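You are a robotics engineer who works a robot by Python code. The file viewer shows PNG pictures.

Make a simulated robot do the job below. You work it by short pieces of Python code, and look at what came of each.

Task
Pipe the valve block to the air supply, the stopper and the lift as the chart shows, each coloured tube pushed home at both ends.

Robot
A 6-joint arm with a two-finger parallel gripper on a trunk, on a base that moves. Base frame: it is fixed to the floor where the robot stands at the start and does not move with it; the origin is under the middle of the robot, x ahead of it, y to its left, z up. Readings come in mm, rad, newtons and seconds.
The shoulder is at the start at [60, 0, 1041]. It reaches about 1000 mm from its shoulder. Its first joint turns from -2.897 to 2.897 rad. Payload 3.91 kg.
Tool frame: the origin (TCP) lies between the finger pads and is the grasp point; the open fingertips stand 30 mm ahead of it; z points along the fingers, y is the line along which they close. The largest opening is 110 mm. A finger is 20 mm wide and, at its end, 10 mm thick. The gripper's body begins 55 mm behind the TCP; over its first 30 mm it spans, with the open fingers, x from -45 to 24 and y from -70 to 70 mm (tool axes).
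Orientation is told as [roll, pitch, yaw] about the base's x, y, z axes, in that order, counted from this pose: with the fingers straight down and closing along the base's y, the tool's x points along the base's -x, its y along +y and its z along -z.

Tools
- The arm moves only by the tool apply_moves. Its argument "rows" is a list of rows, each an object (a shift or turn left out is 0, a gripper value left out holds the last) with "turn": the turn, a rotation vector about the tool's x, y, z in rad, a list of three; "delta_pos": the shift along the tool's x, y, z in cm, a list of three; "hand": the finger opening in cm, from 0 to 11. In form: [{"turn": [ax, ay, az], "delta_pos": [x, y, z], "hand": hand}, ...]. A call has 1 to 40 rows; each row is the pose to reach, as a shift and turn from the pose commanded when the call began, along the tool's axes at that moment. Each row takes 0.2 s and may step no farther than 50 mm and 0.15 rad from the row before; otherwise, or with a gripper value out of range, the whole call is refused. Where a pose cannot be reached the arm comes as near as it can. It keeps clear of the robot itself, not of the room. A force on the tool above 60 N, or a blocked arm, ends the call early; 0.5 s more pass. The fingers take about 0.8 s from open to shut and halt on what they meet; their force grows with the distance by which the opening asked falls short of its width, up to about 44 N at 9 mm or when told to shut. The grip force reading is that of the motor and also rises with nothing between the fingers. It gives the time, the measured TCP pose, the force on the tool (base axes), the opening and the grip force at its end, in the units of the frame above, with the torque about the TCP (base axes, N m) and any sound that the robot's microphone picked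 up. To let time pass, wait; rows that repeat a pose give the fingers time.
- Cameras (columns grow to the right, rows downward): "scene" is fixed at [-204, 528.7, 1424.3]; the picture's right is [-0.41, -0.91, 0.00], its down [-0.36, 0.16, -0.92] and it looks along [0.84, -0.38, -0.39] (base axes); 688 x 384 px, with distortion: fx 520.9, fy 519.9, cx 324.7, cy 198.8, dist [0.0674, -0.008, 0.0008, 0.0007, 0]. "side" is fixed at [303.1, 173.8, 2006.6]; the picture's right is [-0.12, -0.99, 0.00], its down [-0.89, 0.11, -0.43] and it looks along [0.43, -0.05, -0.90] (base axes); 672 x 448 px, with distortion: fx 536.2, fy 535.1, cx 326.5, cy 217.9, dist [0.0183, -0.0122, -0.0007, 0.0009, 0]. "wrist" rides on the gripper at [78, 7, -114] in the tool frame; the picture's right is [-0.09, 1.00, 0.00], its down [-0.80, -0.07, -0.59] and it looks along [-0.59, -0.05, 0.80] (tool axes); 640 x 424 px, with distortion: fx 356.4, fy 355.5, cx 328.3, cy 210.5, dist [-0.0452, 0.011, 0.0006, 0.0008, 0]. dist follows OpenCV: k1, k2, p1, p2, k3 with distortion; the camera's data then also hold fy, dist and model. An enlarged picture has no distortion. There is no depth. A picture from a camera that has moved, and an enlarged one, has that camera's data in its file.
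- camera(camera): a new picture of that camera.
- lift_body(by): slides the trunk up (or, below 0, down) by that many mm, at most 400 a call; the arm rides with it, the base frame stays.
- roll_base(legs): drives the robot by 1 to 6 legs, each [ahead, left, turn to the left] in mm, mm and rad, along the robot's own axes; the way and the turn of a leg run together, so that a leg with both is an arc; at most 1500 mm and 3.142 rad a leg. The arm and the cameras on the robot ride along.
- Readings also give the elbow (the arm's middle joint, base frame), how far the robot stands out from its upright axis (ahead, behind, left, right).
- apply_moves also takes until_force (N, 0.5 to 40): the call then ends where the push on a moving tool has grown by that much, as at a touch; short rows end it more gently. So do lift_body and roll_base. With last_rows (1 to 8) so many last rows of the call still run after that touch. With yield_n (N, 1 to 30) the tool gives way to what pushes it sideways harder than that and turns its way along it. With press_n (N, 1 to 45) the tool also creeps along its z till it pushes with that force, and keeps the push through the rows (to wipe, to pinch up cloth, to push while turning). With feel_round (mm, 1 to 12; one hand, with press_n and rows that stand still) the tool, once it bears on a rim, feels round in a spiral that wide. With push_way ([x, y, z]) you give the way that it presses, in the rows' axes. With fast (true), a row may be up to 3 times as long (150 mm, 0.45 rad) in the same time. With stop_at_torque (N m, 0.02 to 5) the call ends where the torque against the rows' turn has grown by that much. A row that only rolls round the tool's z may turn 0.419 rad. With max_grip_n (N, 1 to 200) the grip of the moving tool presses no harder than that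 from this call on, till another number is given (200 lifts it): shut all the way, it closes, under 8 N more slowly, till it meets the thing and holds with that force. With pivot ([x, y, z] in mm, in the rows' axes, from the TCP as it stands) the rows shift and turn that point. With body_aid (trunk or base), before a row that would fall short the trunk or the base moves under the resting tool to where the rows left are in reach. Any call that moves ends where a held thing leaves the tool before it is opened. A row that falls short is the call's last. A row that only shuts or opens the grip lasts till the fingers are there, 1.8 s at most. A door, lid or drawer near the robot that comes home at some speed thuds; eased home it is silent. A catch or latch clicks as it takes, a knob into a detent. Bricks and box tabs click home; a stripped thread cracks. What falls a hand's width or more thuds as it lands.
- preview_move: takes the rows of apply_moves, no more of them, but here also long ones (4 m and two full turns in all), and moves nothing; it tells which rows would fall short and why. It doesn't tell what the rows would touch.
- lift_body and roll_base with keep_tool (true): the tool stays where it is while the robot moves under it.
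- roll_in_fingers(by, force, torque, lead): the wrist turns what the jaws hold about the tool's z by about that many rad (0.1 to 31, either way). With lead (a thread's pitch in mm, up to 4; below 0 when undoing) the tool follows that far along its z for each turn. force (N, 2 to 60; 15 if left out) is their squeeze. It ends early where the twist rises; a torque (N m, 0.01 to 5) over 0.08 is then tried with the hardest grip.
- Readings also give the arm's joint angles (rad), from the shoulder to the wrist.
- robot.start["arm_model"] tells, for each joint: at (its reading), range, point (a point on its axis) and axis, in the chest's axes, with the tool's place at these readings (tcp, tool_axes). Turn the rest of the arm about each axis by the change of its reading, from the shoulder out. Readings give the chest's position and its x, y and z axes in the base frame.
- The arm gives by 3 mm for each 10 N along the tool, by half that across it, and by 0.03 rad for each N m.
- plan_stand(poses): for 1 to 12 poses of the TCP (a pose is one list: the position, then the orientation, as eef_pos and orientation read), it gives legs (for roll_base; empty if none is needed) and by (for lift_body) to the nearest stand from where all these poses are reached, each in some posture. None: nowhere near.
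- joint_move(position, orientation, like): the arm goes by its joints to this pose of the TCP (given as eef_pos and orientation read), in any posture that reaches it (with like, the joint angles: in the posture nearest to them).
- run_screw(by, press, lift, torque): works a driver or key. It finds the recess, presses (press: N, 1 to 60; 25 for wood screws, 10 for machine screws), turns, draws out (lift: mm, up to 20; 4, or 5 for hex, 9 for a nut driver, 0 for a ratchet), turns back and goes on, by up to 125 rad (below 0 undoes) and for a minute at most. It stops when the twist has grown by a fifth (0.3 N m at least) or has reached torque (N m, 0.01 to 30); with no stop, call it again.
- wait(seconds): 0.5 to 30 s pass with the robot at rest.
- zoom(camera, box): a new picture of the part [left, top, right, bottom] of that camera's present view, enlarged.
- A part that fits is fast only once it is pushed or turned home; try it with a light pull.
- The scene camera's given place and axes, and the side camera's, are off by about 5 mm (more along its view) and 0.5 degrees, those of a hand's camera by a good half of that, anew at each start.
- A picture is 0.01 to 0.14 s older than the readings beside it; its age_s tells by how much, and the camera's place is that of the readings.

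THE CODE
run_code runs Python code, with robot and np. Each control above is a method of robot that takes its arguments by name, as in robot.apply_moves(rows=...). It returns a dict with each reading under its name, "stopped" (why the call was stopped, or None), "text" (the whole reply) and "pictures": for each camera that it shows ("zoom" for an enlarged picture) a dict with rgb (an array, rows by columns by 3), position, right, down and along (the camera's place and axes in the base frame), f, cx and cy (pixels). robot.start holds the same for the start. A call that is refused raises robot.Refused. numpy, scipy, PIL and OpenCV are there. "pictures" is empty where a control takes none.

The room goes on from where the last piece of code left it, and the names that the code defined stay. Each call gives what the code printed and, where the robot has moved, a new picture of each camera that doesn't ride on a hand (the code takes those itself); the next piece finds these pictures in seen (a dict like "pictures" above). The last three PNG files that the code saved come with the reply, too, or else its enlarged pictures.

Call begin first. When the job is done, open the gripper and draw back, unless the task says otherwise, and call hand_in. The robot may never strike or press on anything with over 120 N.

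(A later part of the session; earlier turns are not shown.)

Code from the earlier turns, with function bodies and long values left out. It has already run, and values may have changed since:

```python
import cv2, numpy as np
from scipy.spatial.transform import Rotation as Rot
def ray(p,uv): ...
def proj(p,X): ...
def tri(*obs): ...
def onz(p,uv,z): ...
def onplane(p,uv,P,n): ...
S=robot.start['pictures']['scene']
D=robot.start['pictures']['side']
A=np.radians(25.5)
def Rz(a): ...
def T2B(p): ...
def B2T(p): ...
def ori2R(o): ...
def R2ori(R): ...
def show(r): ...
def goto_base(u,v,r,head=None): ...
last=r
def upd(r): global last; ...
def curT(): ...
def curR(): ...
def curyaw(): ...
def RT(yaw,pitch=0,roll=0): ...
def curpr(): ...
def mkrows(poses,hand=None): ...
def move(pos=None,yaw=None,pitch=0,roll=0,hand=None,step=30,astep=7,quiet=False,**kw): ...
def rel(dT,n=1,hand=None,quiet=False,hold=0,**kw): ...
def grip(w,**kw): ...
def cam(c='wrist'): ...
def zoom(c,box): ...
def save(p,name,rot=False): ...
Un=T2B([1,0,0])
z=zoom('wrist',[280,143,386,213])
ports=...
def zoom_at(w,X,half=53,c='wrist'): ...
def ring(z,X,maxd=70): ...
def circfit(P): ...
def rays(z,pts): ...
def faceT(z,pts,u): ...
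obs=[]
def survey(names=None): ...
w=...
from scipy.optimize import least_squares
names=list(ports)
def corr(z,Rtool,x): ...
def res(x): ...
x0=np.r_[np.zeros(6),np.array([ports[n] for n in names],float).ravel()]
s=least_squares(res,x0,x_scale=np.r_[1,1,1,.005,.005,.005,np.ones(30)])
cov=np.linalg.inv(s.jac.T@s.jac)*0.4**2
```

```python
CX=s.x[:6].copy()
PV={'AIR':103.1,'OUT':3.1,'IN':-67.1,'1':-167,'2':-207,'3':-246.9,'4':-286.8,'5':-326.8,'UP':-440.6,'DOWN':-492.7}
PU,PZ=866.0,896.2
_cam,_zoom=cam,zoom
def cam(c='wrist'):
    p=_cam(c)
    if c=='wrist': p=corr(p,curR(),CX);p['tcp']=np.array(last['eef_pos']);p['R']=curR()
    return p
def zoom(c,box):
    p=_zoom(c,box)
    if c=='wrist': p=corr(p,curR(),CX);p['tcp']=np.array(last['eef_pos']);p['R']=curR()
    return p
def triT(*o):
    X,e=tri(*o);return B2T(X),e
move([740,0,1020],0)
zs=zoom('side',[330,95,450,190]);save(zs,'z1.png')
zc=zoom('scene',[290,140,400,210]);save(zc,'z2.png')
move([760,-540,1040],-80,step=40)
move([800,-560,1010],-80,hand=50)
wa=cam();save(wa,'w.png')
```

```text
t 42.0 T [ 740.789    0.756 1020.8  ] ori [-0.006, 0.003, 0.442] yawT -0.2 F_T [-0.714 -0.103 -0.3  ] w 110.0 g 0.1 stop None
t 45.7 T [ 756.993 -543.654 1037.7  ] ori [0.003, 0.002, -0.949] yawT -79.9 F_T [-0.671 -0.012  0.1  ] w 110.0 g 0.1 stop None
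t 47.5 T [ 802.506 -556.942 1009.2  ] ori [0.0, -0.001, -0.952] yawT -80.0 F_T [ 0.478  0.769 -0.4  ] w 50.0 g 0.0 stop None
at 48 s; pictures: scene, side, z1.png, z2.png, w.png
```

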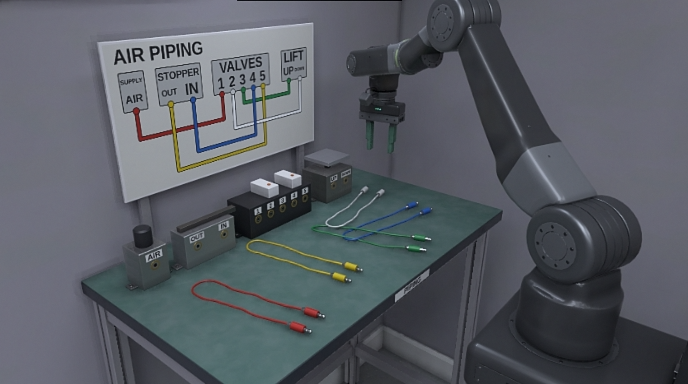

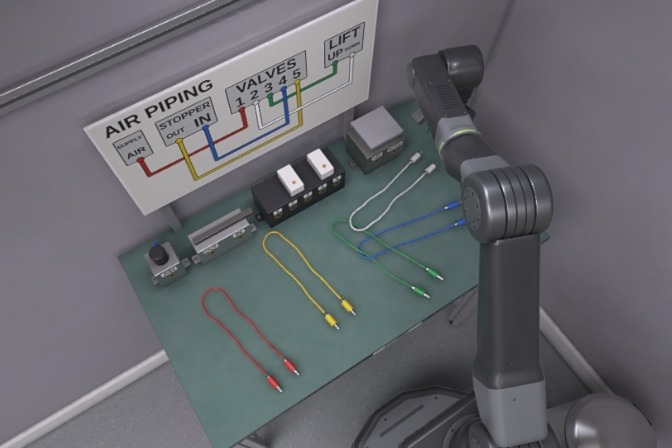

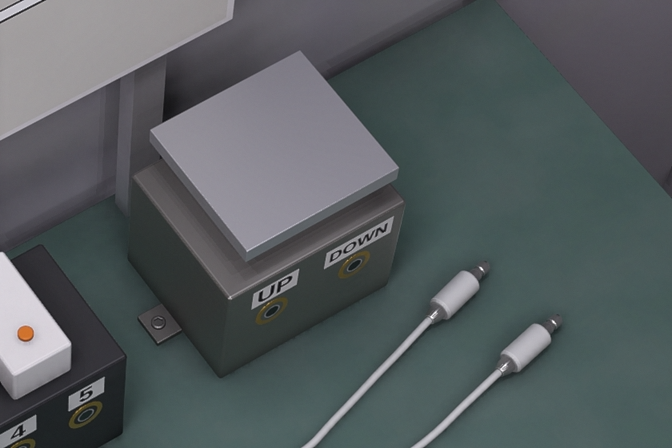

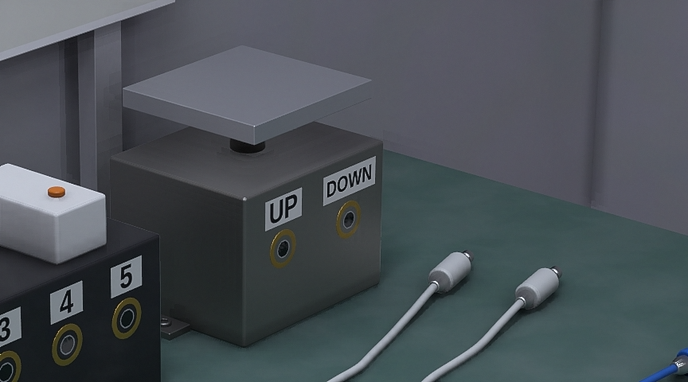

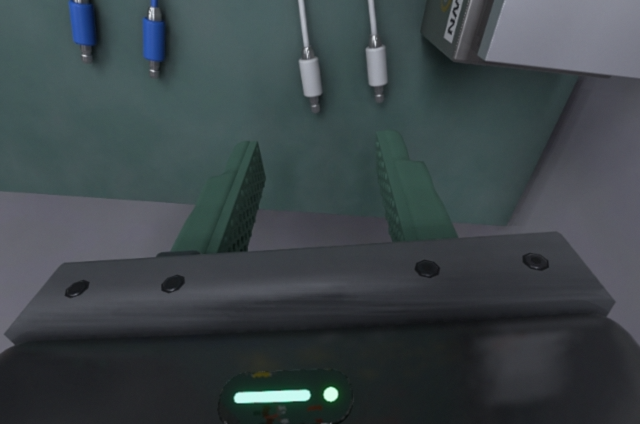

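```python
for n,a,b in [('platFR',(398,169),(371,80)),('platFL',(246,249),(254,126)),('platBR',(300,51),(241,46)),('blockFRtop',(404,199),(382,142)),('blockFRbot',(387,284),(379,283)),('UP',(272,311),(283,248)),('DOWN',(354,264),(348,219))]:
    print(n,*triT((zs,a),(zc,b)))
move([740,-600,930],-80,hand=0)
wc=cam();save(wc,'w.png')
zt=zoom('wrist',[270,95,376,165]);save(zt,'z1.png')
for q in ([10,0,30],[-10,0,30],[10,0,0],[10,10,30],[10,-10,30]):
    print(q,proj(zt,np.array(last['eef_pos'])+curR()@np.array(q)))
move([740,-600,895],-80,step=15)
r=rel([0,0,-20],n=20,until_force=3)
print(r['text'])
r=upd(robot.wait(seconds=0.5));show(r)
rel([0,0,30],n=2)
```

```text
platFR [ 858.286 -509.58   978.525] [1.82, 1.82]
platFL [ 860.438 -420.794  977.611] [1.82, 1.82]
platBR [ 942.531 -509.78   978.954] [1.6, 1.6]
blockFRtop [ 859.259 -520.28   942.744] [2.32, 2.32]
blockFRbot [ 857.957 -519.77   865.988] [1.62, 1.62]
UP [ 856.759 -439.763  910.098] [1.28, 1.28]
DOWN [ 857.154 -491.575  909.929] [1.61, 1.61]
t 49.1 T [ 739.962 -599.569  930.8  ] ori [0.001, 0.003, -0.949] yawT -79.9 F_T [-0.31  -0.185 -0.3  ] w 0.2 g 33.9 stop None
[10, 0, 30] [[283.853 245.224]]
[-10, 0, 30] [[309.93 482.63]]
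[10, 0, 0] [[271.772 453.037]]
[10, 10, 30] [[421.495 234.495]]
[10, -10, 30] [[147.068 255.886]]
t 50.1 T [ 738.582 -599.908  893.7  ] ori [-0.001, 0.003, -0.949] yawT -79.9 F_T [0.344 0.722 0.   ] w 0.2 g 34.2 stop None
t 54.1 T [ 739.721 -601.005  880.5  ] ori [-0.001, 0.003, -0.949] yawT -79.9 F_T [-0.769  0.478  0.8  ] w 0.2 g 34.0 stop stopped in row 18: the force on the tool changed by as much as was asked; the commanded pose now lies on the row's line, as far along as the tool got
clock: 54.1
eef_pos: [926.4, -224.0, 880.5]
orientation: [-0.001, 0.003, -0.949]
force: [-0.9, 0.1, 0.8]
wrist_torque: [0.01, 0.01, -0.01]
width: 0.2
grip_force: 34.0
joint angles: [0.49, 1.025, 0.0, 1.059, 0.002, 1.058, 0.908]
elbow: [639.0, -148.9, 1308.1]
joints allow a turn about the tool's z of: [2.094, -3.84]
trunk travel left (down, up): [-456.0, 84.0]
robot x, y, heading: [242.3, -159.0, 0.445]
stands out: [673.0, 280.0, 280.0, 404.0]
chest position: [245.2, -158.2, 1041.0]
chest axes: [[0.901, 0.4338, -0.0015], [-0.4338, 0.901, 0.0012], [0.0018, -0.0004, 1.0]]
stopped in row 18: the force on the tool changed by as much as was asked; the commanded pose now lies on the row's line, as far along as the tool got
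t 54.6 T [ 739.721 -601.005  880.5  ] ori [-0.001, 0.003, -0.949] yawT -79.9 F_T [ 0.271 -0.129  0.5  ] w 0.2 g 33.7 stop None
t 55.5 T [ 739.171 -600.299  910.4  ] ori [-0.001, 0.003, -0.958] yawT -80.4 F_T [ 0.094 -0.267  0.1  ] w 0.2 g 33.8 stop None
at 55 s; pictures: scene, side, w.png, z1.png
```

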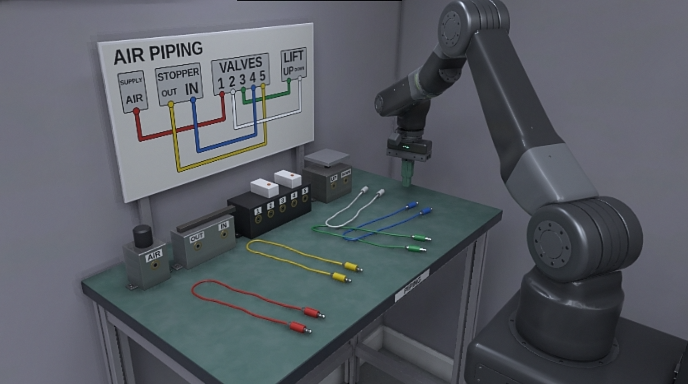

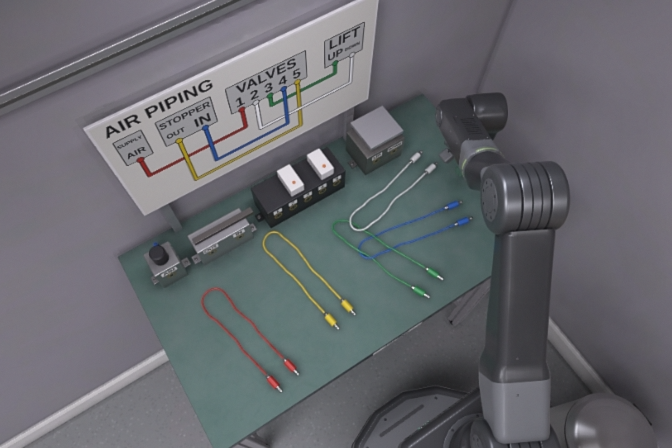

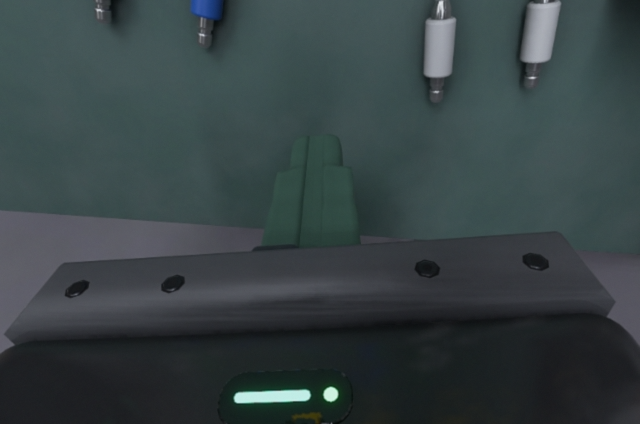

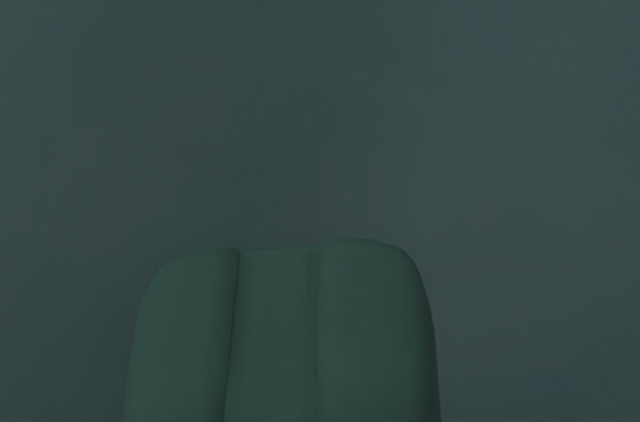

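```python
ZT=850.8
def onzT(p,uv,z): return B2T(onz(p,uv,z))
for n,uv in [('w1',(439,47)),('w2',(540,32))]: print(n,onzT(wc,uv,ZT+8))
move([790,-575,940],-80,hand=40)
w=cam();save(w,'w.png')
z1=zoom_at(w,T2B([795,-560,859]),53);save(z1,'z1.png')
z2=zoom_at(w,T2B([843,-550,859]),53);save(z2,'z2.png')
```

```text
w1 [ 794.34  -556.369  858.8  ]
w2 [ 841.131 -544.457  858.8  ]
t 56.4 T [ 790.315 -574.837  939.2  ] ori [0.0, -0.002, -0.951] yawT -80.0 F_T [ 0.718 -0.121  0.1  ] w 39.9 g 0.0 stop None
at 56 s; pictures: scene, side, w.png, z1.png, z2.png
```

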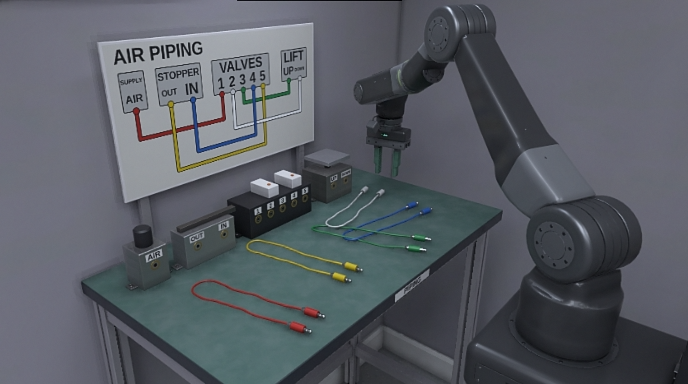

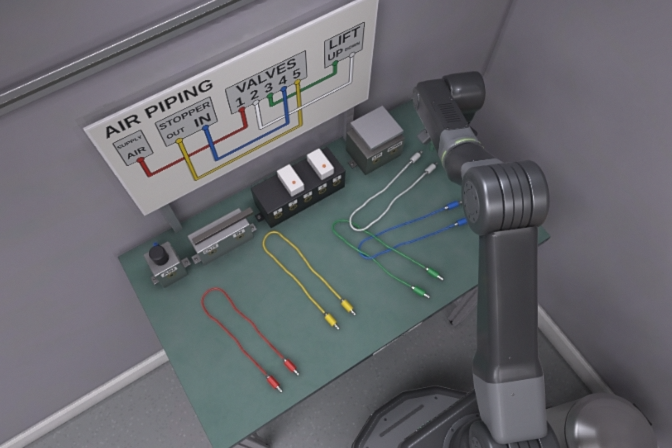

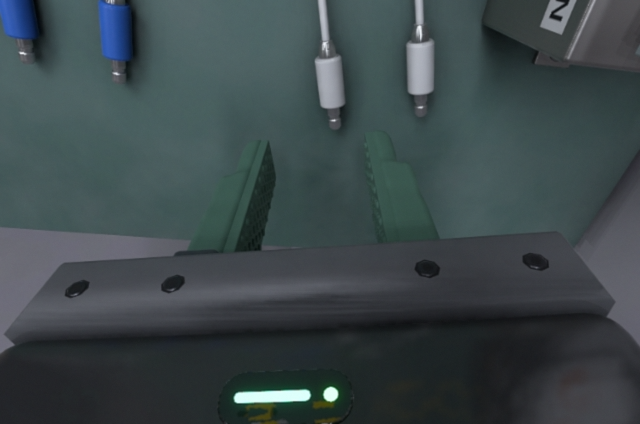

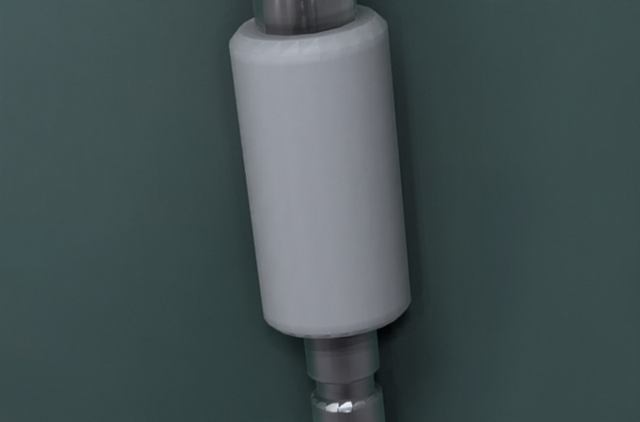

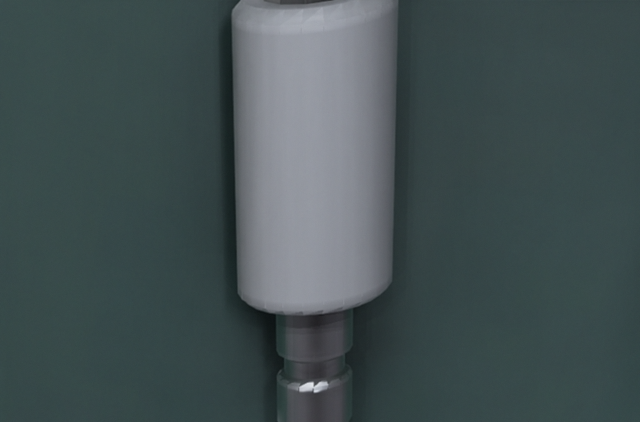

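```python
P=[onzT(z1,uv,ZT+7.5) for uv in [(230,45),(387,28),(263,315),(411,300)]]
print(np.array(P));print(np.linalg.norm(P[0]-P[1]),np.linalg.norm(P[2]-P[3]),np.linalg.norm((P[0]+P[1])/2-(P[2]+P[3])/2))
z3=zoom_at(w,T2B([795,-562,859]),90);save(z3,'z1.png')
print(np.linalg.norm(onzT(z1,(306,360),ZT+7.5)-onzT(z1,(379,352),ZT+7.5)))
print(onzT(w,(335,127),ZT+7.5))
```

```text
[[ 786.054 -546.458  858.3  ]
 [ 799.621 -543.83   858.3  ]
 [ 790.785 -570.303  858.3  ]
 [ 804.565 -567.623  858.3  ]]
13.819497893689109 14.037455097056238 24.305489610769236
7.028003039434873
[ 800.294 -582.639  858.3  ]
at 56 s; pictures: z1.png
```

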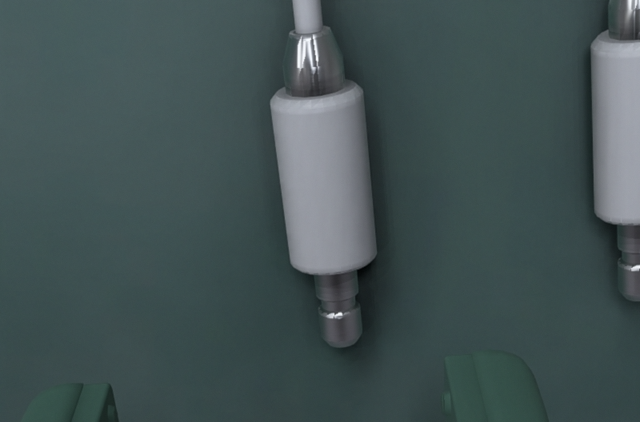

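```python
def colmask(rgb,col):
    hsv=cv2.cvtColor(cv2.GaussianBlur(rgb,(0,0),1.0),cv2.COLOR_RGB2HSV).astype(int);h,s_,v=hsv[...,0],hsv[...,1],hsv[...,2]
    if col=='white': m=(s_<45)&(v>95)
    if col=='red': m=((h<10)|(h>168))&(s_>110)&(v>45)
    if col=='yellow': m=(h>17)&(h<38)&(s_>120)&(v>60)
    if col=='blue': m=(h>102)&(h<125)&(s_>130)&(v>50)
    if col=='green': m=(h>55)&(h<80)&(s_>125)&(v>40)
    return m.astype(np.uint8)
th=np.linspace(0,2*np.pi,48,endpoint=False)
def rings(prof): return np.vstack([np.c_[np.full(48,x),r*np.cos(th),r*np.sin(th)] for x,r in prof])
BODY=rings([(-13,6),(-12,7),(12,7),(13,6)])
STEM=rings([(13,3.5),(25.5,3.5),(27,2.3)])
def plugpts(M,c,yaw,pit=0):
    R=Rz(np.radians(yaw))@Rot.from_euler('y',np.radians(pit)).as_matrix()
    return (M@R.T+np.array(c))@Rz(A).T
def hull(z,X): return cv2.convexHull(proj(z,X).astype(np.float32))
def overlay(z,c,yaw,pit=0,im=None):
    im=z['rgb'].copy() if im is None else im
    for M in (BODY,STEM): cv2.polylines(im,[np.round(hull(z,plugpts(M,c,yaw,pit))*16).astype(np.int32)],True,(255,0,255),1,cv2.LINE_AA,4)
    return im
def fitplug(z,col,c0,yaw0,name=None):
    m=colmask(z['rgb'],col);pc=proj(z,T2B([c0[0],c0[1],ZT+7]))[0]
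    sc=z['f']/((T2B([c0[0],c0[1],ZT+7])-z['position'])@z['along'])
    k=int(sc*7)|1
    m=cv2.morphologyEx(m,cv2.MORPH_CLOSE,np.ones((5,5),np.uint8))
    mo=cv2.morphologyEx(m,cv2.MORPH_OPEN,cv2.getStructuringElement(cv2.MORPH_ELLIPSE,(k,k)))
    n,lab,st,ce=cv2.connectedComponentsWithStats(mo)
    cand=[i for i in range(1,n) if st[i,4]>150*sc*sc]
    i=min(cand,key=lambda i:np.linalg.norm(ce[i]-pc))
    mm=m&cv2.dilate((lab==i).astype(np.uint8),np.ones((int(sc*2)|1,)*2,np.uint8))
    c=max(cv2.findContours(mm,cv2.RETR_EXTERNAL,cv2.CHAIN_APPROX_NONE)[0],key=len)[::3,0,:].astype(float)
    c0=onzT(z,ce[i],ZT+7)
    def f(x):
        H=hull(z,plugpts(BODY,[x[0],x[1],ZT+7],x[2]))
        return np.array([cv2.pointPolygonTest(H,(float(a),float(b)),True) for a,b in c])/sc-x[3]
    s=least_squares(f,[c0[0],c0[1],yaw0,0.0],loss='soft_l1',f_scale=0.2,jac=lambda x:np.array([(f(x+d)-f(x-d))/0.1 for d in np.eye(4)*0.05]).T)
    x=s.x;print(col,'u %.1f v %.1f yaw %.1f shrink %.2f med %.2f'%(*x,np.median(abs(s.fun))))
    if name:
        im=overlay(z,[x[0],x[1],ZT+7],x[2])
        for a,b in c[::2]: im[int(b),int(a)]=(255,255,0)
        save(im,name)
    return x[:3]
pw1=fitplug(z3,'white',[795,-557],-80,'z1.png')
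z4=zoom_at(w,T2B([842,-550,858]),90)
pw2=fitplug(z4,'white',[842,-545],-80,'z2.png')
for n,a,b in [('knob',(157,254),(141,230))]: print(n,*triT((D,a),(S,b)))
```

```text
white u 794.9 v -557.5 yaw -78.7 shrink 0.55 med 0.08
white u 841.9 v -545.4 yaw -75.9 shrink 0.48 med 0.09
knob [887.692 101.293 974.598] [2.18, 2.18]
at 56 s; pictures: z1.png, z2.png
```

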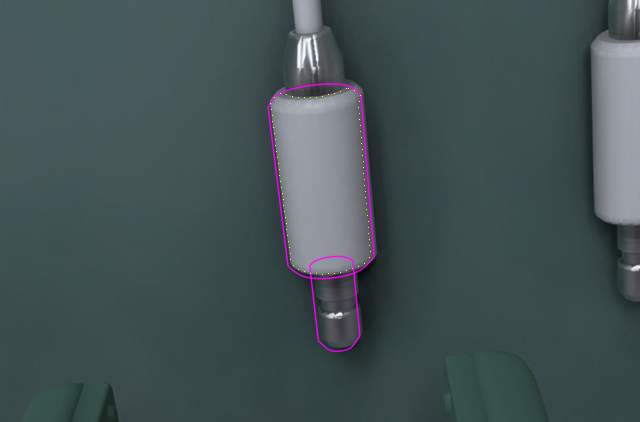

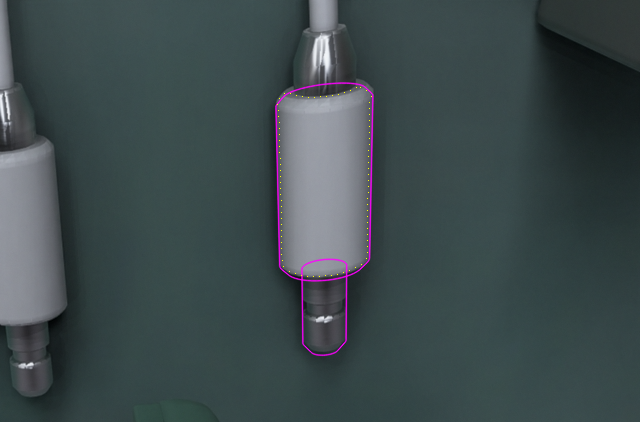

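```python
def fine(pos,yaw,pitch=0,roll=0,tol=0.6,it=3,**kw):
    for i in range(it):
        r=move(pos,yaw,pitch,roll,quiet=True,**kw)
        if r['stopped']: return r
        if np.linalg.norm(curT()-np.array(pos))<tol: break
    show(r);return r
def tcp_for(c,yaw,pitch,off):
    return np.array(c)-B2T(RT(yaw,pitch)@np.array(off,float))
g=tcp_for([pw2[0],pw2[1],ZT+7],pw2[2],15,[0,0,26.5]);print(g)
move(g+[0,-15,75],pw2[2],15,hand=28)
fine(g+[0,0,40],pw2[2],15,step=10,until_force=6)
w=cam();save(w,'w.png')
zs=zoom('side',[330,70,480,200]);save(zs,'z1.png')
zc=zoom('scene',[280,90,440,210]);save(zc,'z2.png')
```

```text
[ 843.611 -552.03   883.397]
t 57.4 T [ 842.948 -566.925  958.2  ] ori [-0.001, 0.258, -0.874] yawT -75.6 F_T [ 0.296 -1.471 -0.6  ] w 28.1 g 0.0 stop None
t 59.4 T [ 843.976 -552.459  923.2  ] ori [-0.002, 0.261, -0.887] yawT -76.3 F_T [ 1.629 -0.998  0.   ] w 28.1 g 0.0 stop None
at 59 s; pictures: scene, side, w.png, z1.png, z2.png
```

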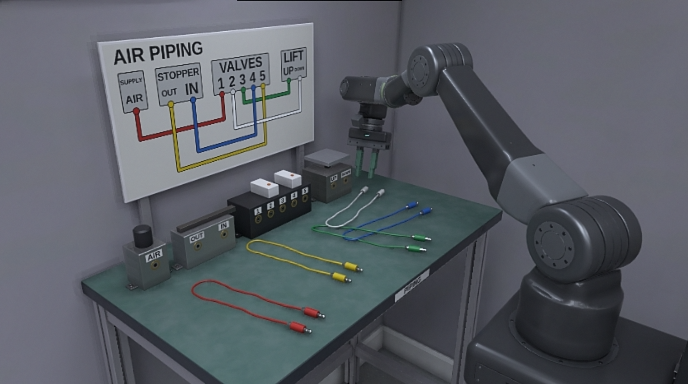

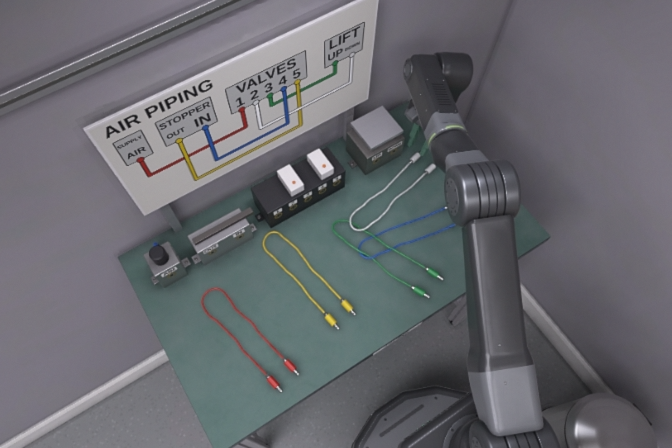

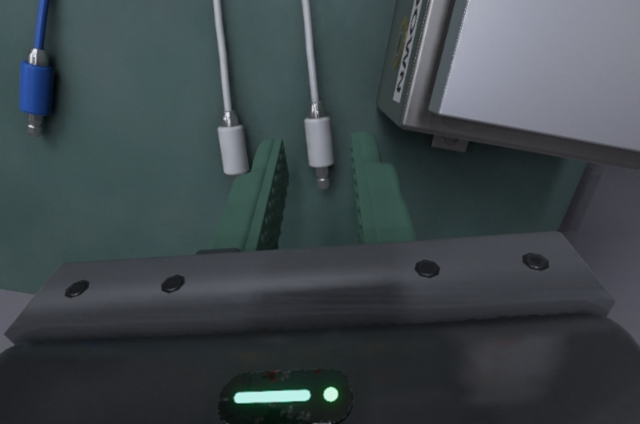

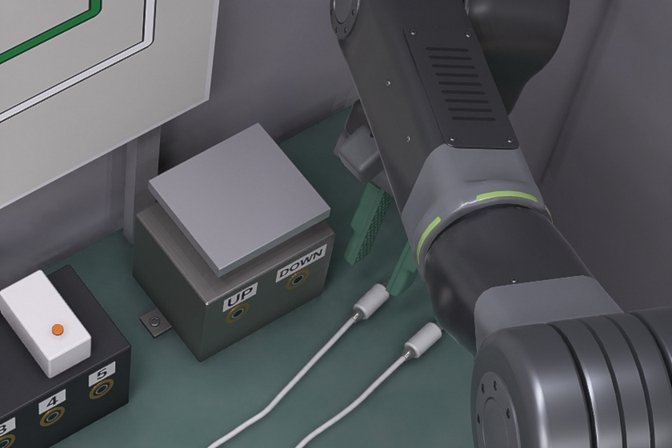

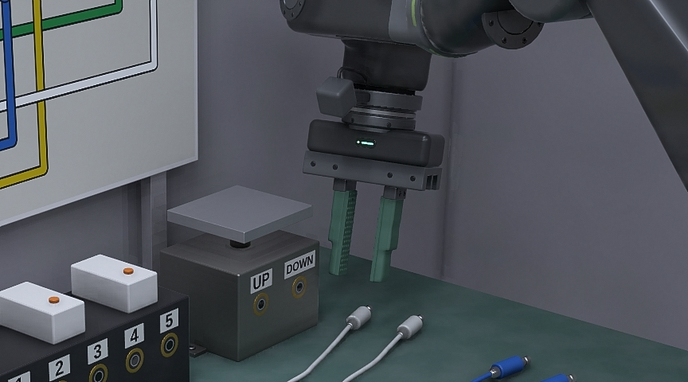

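```python
r=move(g+[0,0,6],pw2[2],15,step=5,until_force=5)
if not r['stopped']:
    r=fine(g,pw2[2],15,step=2,until_force=5)
if not r['stopped']:
    grip(0,max_grip_n=25)
    w=cam();save(w,'w.png')
    rel([0,0,5],n=2)
    rel([5,-50,0],n=6,until_force=8)
    w=cam();save(w,'w2.png')
```

```text
t 61.6 T [ 843.371 -551.173  889.1  ] ori [0.003, 0.268, -0.875] yawT -75.6 F_T [-0.287  1.023  0.6  ] w 28.1 g 0.0 stop None
t 63.9 T [ 843.065 -551.581  883.5  ] ori [-0.004, 0.258, -0.884] yawT -76.1 F_T [-0.271  0.129 -0.6  ] w 28.1 g 0.0 stop None
t 65.5 T [ 842.975 -551.538  883.1  ] ori [-0.004, 0.258, -0.884] yawT -76.1 F_T [-1.557 -0.476  0.8  ] w 12.4 g 26.4 stop None
t 66.4 T [ 842.574 -554.006  888.   ] ori [-0.004, 0.258, -0.884] yawT -76.1 F_T [-0.499  0.349  0.3  ] w 12.4 g 26.1 stop None
t 68.8 T [ 848.045 -602.927  889.5  ] ori [-0.004, 0.258, -0.884] yawT -76.1 F_T [-0.615 -0.593 -0.3  ] w 12.4 g 26.4 stop None
at 69 s; pictures: scene, side, w.png, w2.png
```

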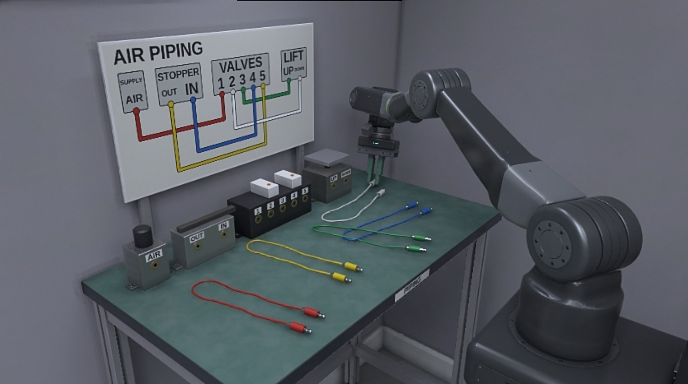

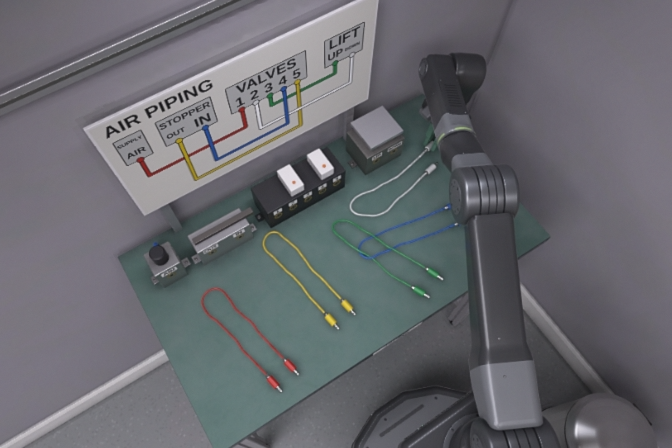

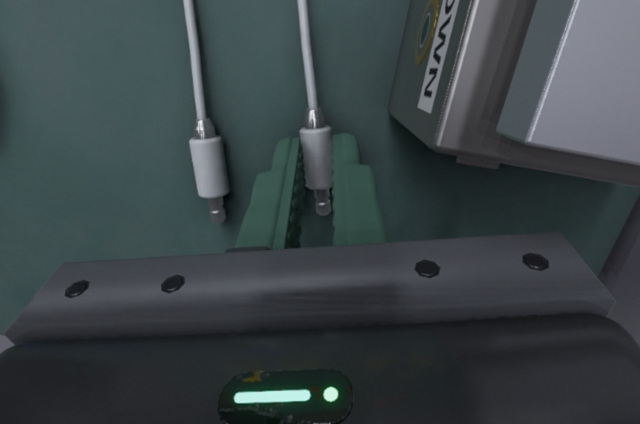

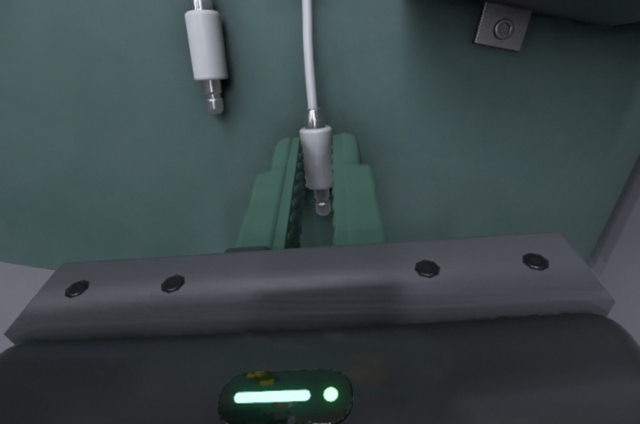

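```python
rel([0,0,-6],n=4,until_force=3)
grip(28)
rel([0,0,45],n=3)
move([846,-600,935],-78)
def look_plug(col,c,yaw,name='z1.png'):
    w=cam();z=zoom_at(w,T2B([c[0]+3*np.cos(np.radians(yaw)),c[1]+3*np.sin(np.radians(yaw)),ZT+7]),90)
    save(w,'w.png')
    return fitplug(z,col,c,yaw,name)
pp=look_plug('white',[847,-597],-76)
```

```text
t 70.1 T [ 848.605 -601.754  882.2  ] ori [-0.004, 0.258, -0.884] yawT -76.1 F_T [-1.001  0.921  0.2  ] w 12.4 g 25.4 stop None
t 70.8 T [ 848.88  -602.106  882.   ] ori [0.004, 0.264, -0.882] yawT -76.0 F_T [ 0.412 -0.529  0.2  ] w 28.2 g 0.1 stop None
t 71.9 T [ 847.486 -604.1    927.5  ] ori [0.004, 0.264, -0.882] yawT -76.0 F_T [-0.035 -0.537  0.9  ] w 28.2 g 0.0 stop None
t 72.9 T [ 846.557 -597.453  935.5  ] ori [0.0, -0.004, -0.912] yawT -77.8 F_T [ 0.   0.  -0.1] w 28.2 g 0.0 stop None
white u 846.0 v -597.5 yaw -77.0 shrink 0.68 med 0.12
at 73 s; pictures: scene, side, w.png, z1.png
```

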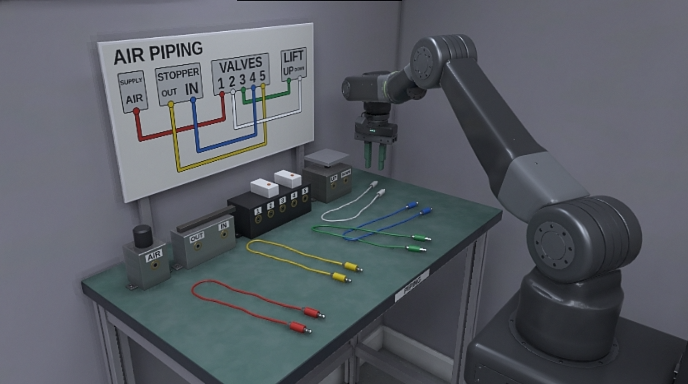

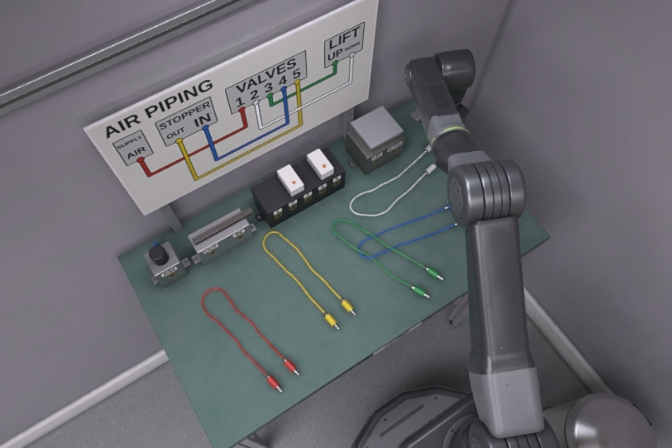

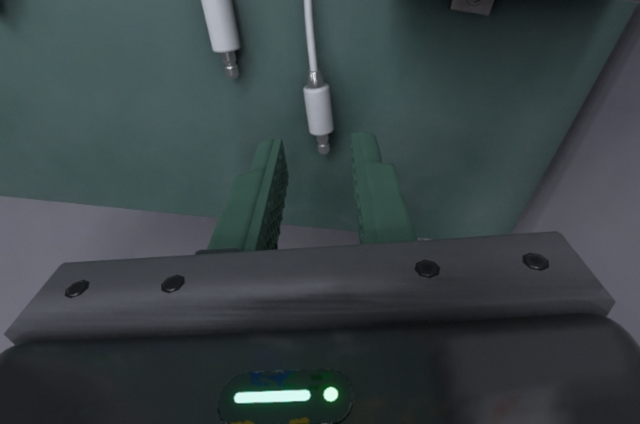

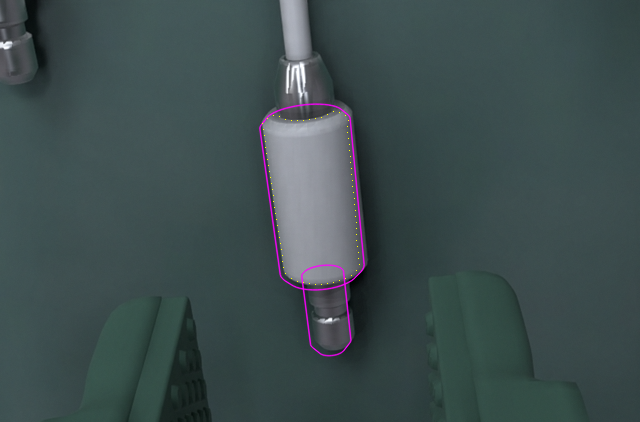

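```python
def pick(pp,yaw=None,open_w=28):
    global INH
    yaw=pp[2] if yaw is None else yaw
    g=tcp_for([pp[0],pp[1],ZT+7],yaw,0,[-1,0,24])
    r=move(g+[0,0,12],yaw,hand=open_w,step=10,quiet=True,until_force=5)
    if r['stopped']: return False
    r=fine(g+[0,0,5],yaw,step=4,tol=0.9,it=2,until_force=5)
    if r['stopped']: return False
    r=move(g,yaw,step=2,until_force=4)
    if r['stopped']: return False
    grip(0,max_grip_n=200)
    INH=curR().T@(T2B([pp[0],pp[1],ZT+7])-np.array(last['eef_pos']))
    print('in hand',INH,'pitch',curpr())
    return True
def toolpts(M,h,z):
    # h: x,y,z of body centre in tool frame, yaw about tool z, pitch about tool y (deg)
    Rl=Rot.from_euler('zy',np.radians([h[3],h[4]])).as_matrix()
    return ((M*[-1,1,1])@Rl.T+np.array(h[:3]))@z['R'].T+z['tcp']
def overlay_hand(z,h,im=None):
    im=z['rgb'].copy() if im is None else im
    for M in (BODY,STEM): cv2.polylines(im,[np.round(hull(z,toolpts(M,h,z))*16).astype(np.int32)],True,(255,0,255),1,cv2.LINE_AA,4)
    return im
if pick(pp):
    z0=zoom('wrist',[230,115,410,234])
    rel([0,0,40],n=4)
    z=zoom('wrist',[230,115,410,234])
    h=[INH[0],0,INH[2],0,0]
    save(overlay_hand(z0,h),'z0.png');save(overlay_hand(z,h),'z1.png');save(z,'z2.png')
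```

```text
t 76.7 T [ 846.579 -596.245  885.7  ] ori [0.004, 0.003, -0.894] yawT -76.7 F_T [-0.336 -1.169  0.2  ] w 28.2 g 0.1 stop None
t 77.4 T [ 844.588 -597.4    882.6  ] ori [0.004, 0.003, -0.894] yawT -76.7 F_T [-1.294 -0.158 -0.4  ] w 28.2 g 0.1 stop None
t 78.4 T [ 845.125 -597.435  882.6  ] ori [-0.005, 0.002, -0.894] yawT -76.7 F_T [-1.066 -0.378 -0.2  ] w 12.1 g 44.9 stop None
in hand [-0.323  0.951 24.795] pitch (np.float64(0.11459155902616465), np.float64(-0.2864788975654116))
t 79.7 T [ 845.332 -596.536  922.1  ] ori [-0.005, 0.002, -0.894] yawT -76.7 F_T [-0.98  -0.197 -0.8  ] w 12.1 g 43.9 stop None
at 80 s; pictures: scene, side, z0.png, z1.png, z2.png
```

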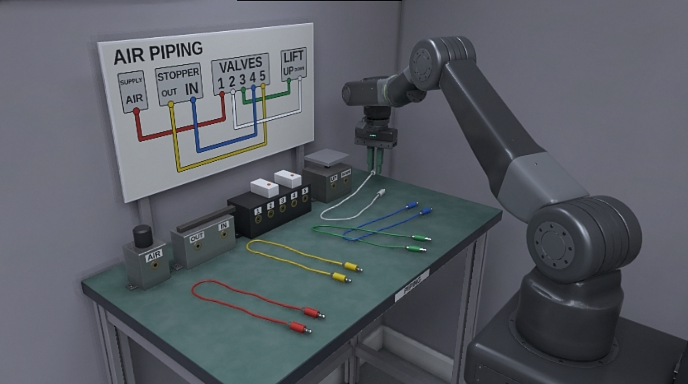

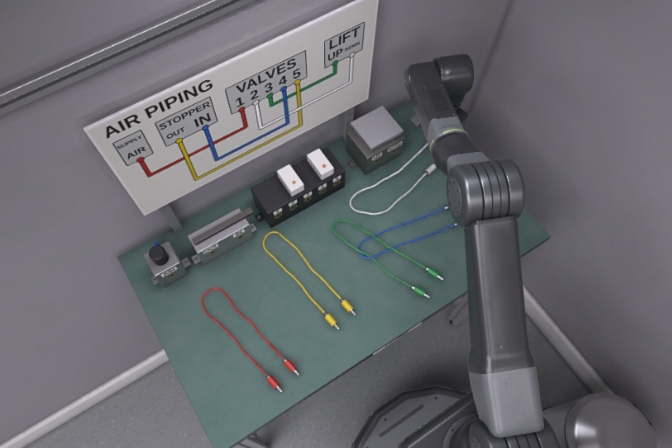

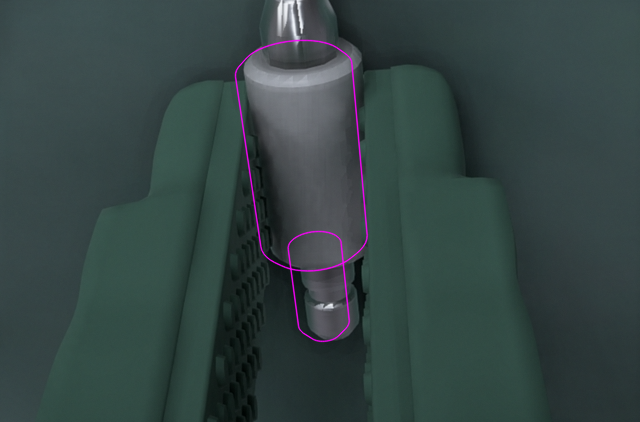

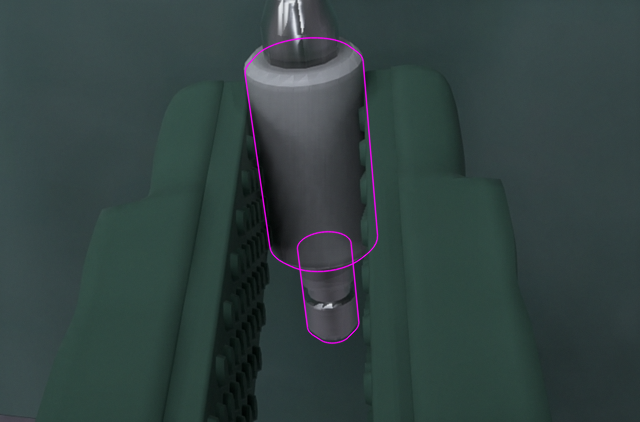

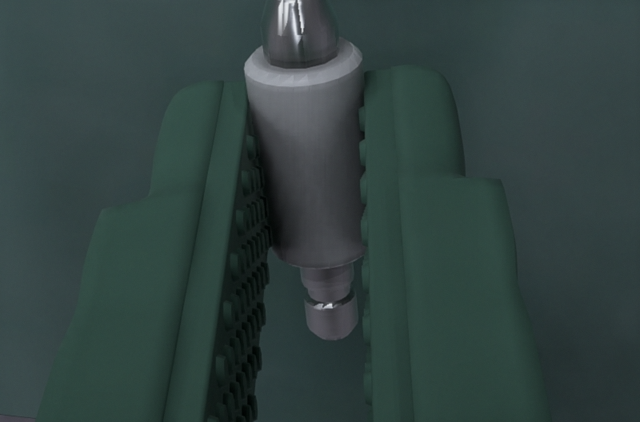

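```python
Pc=np.array([o['R'].T@(o['z']['position']-o['pos']) for o in obs]);print(Pc.mean(0),Pc.std(0))
Ax=np.array([[o['R'].T@o['z'][k] for k in('right','down','along')] for o in obs]);print(Ax.mean(0),Ax.std(0))
print(np.unique(np.round(Pc,1),axis=0))
for i in range(3):
    r=upd(robot.wait(seconds=0.5));p=_cam('wrist');print(r['eef_pos'],r['orientation'],curR().T@(p['position']-r['eef_pos']))
```

```text
[  77.998    6.816 -113.935] [0.852 1.113 0.736]
[[-0.088  0.996  0.001]
 [-0.801 -0.071 -0.595]
 [-0.592 -0.053  0.804]] [[0.001 0.    0.001]
 [0.001 0.001 0.001]
 [0.001 0.001 0.001]]
[[  76.2    5.3 -115.3]
 [  76.6    4.5 -113.7]
 [  77.3    7.  -114.3]
 [  77.4    6.1 -113.2]
 [  77.5    8.2 -113.7]
 [  77.8    8.  -112.4]
 [  78.1    7.2 -113.8]
 [  78.2    8.1 -114.2]
 [  78.3    6.6 -115.1]
 [  78.3    8.6 -115.2]
 [  78.5    5.9 -114.4]
 [  78.5    6.3 -114. ]
 [  79.     7.2 -113.2]
 [  79.1    6.8 -114.8]
 [  79.4    7.4 -114.2]]
[1019.8, -174.6, 922.3] [-0.005, 0.002, -0.894] [  76.52     5.697 -113.277]
[1019.8, -174.6, 922.2] [-0.005, 0.002, -0.894] [  76.52     5.697 -113.277]
[1019.8, -174.6, 922.2] [-0.005, 0.002, -0.894] [  76.598    5.76  -113.277]
at 81 s; pictures: scene, side
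```

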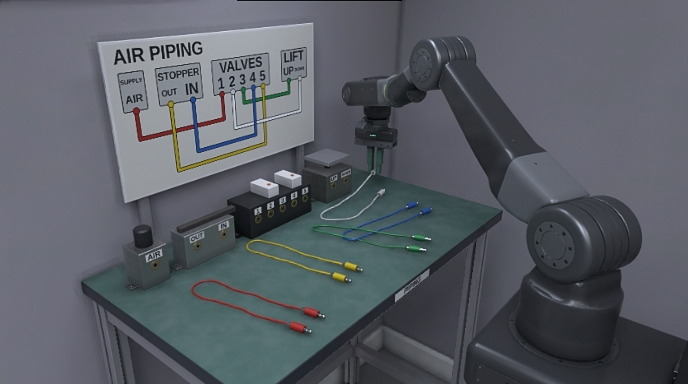

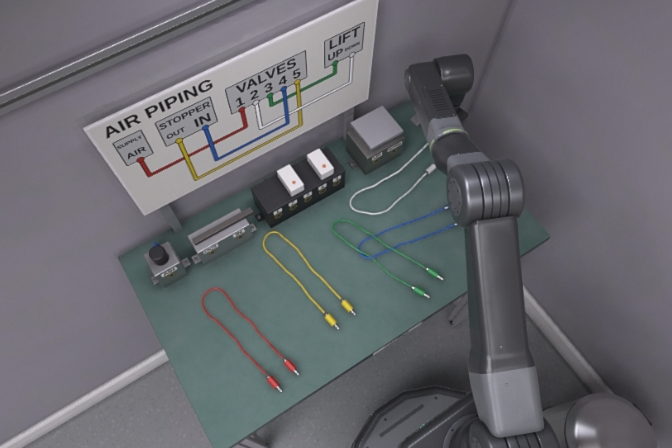

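```python
CAMP=np.array([78,6.9,-113.95])+CX[:3]
_a=Rot.from_matrix(Ax.mean(0).T).as_matrix()
CAMR=Rot.from_rotvec(CX[3:6]).as_matrix()@_a   # columns right,down,along in tool frame
def _fix(p):
    Rc=Rot.from_matrix(np.array([p['right'],p['down'],p['along']]).T).as_matrix()
    Rt=Rc@_a.T
    p=corr(p,Rt,CX);p['R']=Rt;p['tcp']=p['position']-Rt@CAMP
    return p
def cam(c='wrist'):
    p=_cam(c);return _fix(p) if c=='wrist' else p
def zoom(c,box):
    p=_zoom(c,box);return _fix(p) if c=='wrist' else p
z=zoom('wrist',[230,115,410,234]);print(B2T(z['tcp']),curT())
move([810,-560,1010],-55,step=20)
move([790,-400,1030],-15,step=20)
a=cam('scene');save(a,'a.png')
move([780,-260,1000],0,step=20)
```

```text
[ 844.544 -598.022  921.378] [ 845.289 -596.627  922.2  ]
t 83.1 T [ 809.22  -559.591 1009.9  ] ori [0.002, -0.005, -0.515] yawT -55.0 F_T [ 0.142 -0.4   -0.8  ] w 12.1 g 43.9 stop None
t 86.6 T [ 789.514 -401.84  1030.8  ] ori [0.003, 0.001, 0.182] yawT -15.1 F_T [ 0.185 -0.31  -0.4  ] w 12.1 g 44.6 stop None
t 89.1 T [ 780.877 -259.672 1000.   ] ori [-0.002, 0.003, 0.446] yawT 0.1 F_T [ 0.636 -0.525 -0.1  ] w 12.1 g 44.3 stop None
at 89 s; pictures: scene, side, a.png
```

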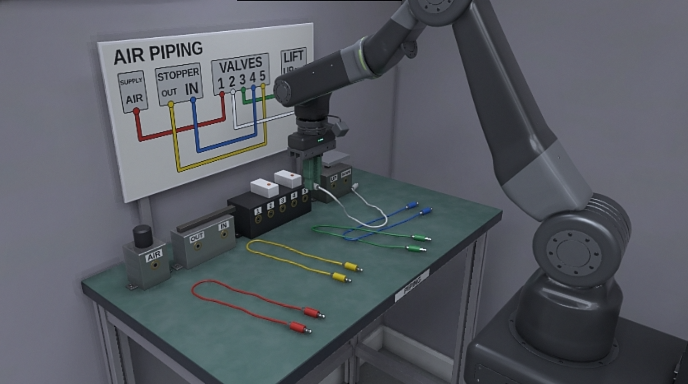

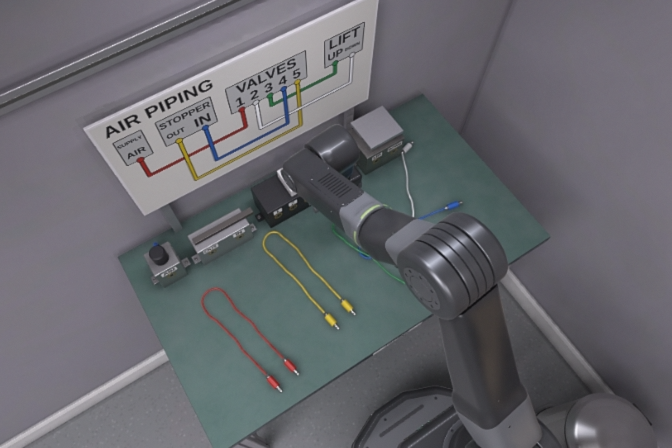

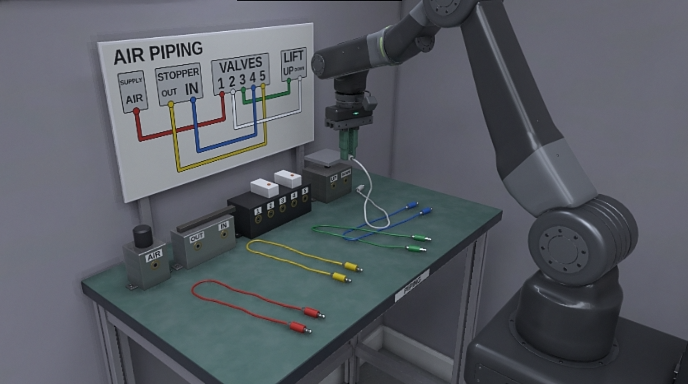

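```python
zs=zoom('side',[330,110,480,240]);save(zs,'z1.png')
move([740,-200,960],0,step=15)
a=cam('scene');save(a,'a.png')
move([700,-120,940],0,step=15)
```

```text
t 91.1 T [ 739.896 -199.021  958.   ] ori [0.002, -0.004, 0.445] yawT -0.0 F_T [-0.4   -0.142 -0.7  ] w 12.1 g 43.9 stop None
t 93.4 T [ 699.636 -119.436  940.2  ] ori [0.002, -0.004, 0.445] yawT -0.0 F_T [ 0.593 -0.615 -0.7  ] w 12.1 g 44.2 stop None
at 93 s; pictures: scene, side, z1.png, a.png
```

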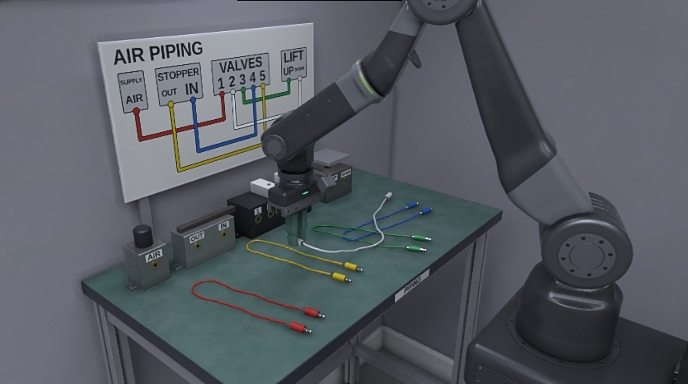

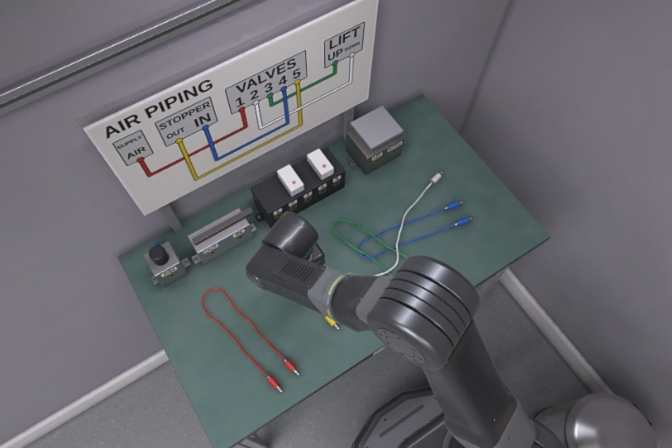

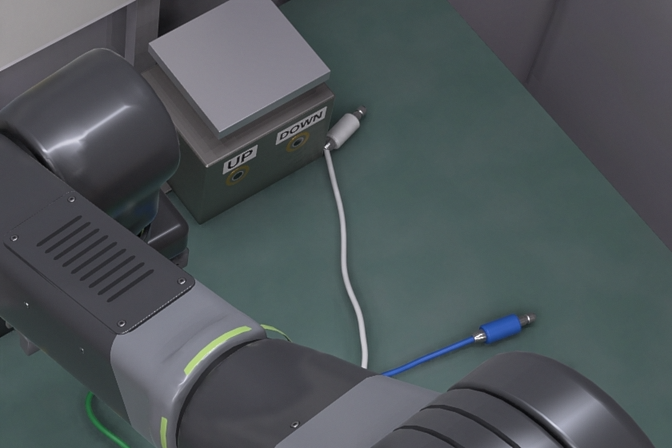

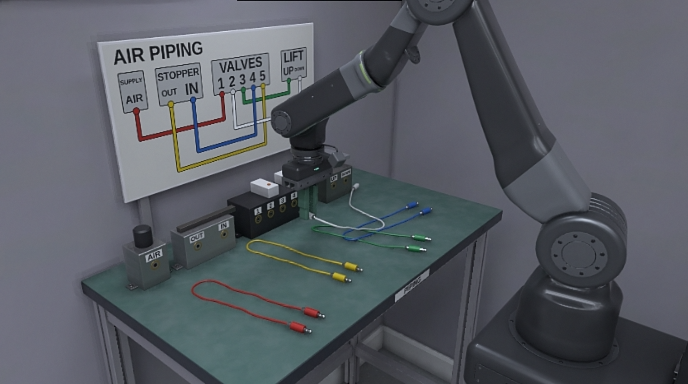

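```python
move([780,-207,922],0,step=15)
move([826,-207,920.5],0,step=10,until_force=6)
w=cam();save(w,'w.png')
z=zoom('wrist',[270,180,376,250]);save(z,'z1.png')
print(B2T(z['tcp']))
```

```text
t 95.9 T [ 779.753 -208.836  923.   ] ori [-0.001, 0.002, 0.446] yawT 0.1 F_T [-0.103  0.714 -0.6  ] w 12.1 g 43.6 stop None
t 98.4 T [ 827.405 -204.864  920.9  ] ori [-0.001, 0.002, 0.446] yawT 0.1 F_T [-0.043 -0.09  -0.5  ] w 12.1 g 43.5 stop None
[ 825.885 -206.07   920.682]
at 98 s; pictures: scene, side, w.png, z1.png
```

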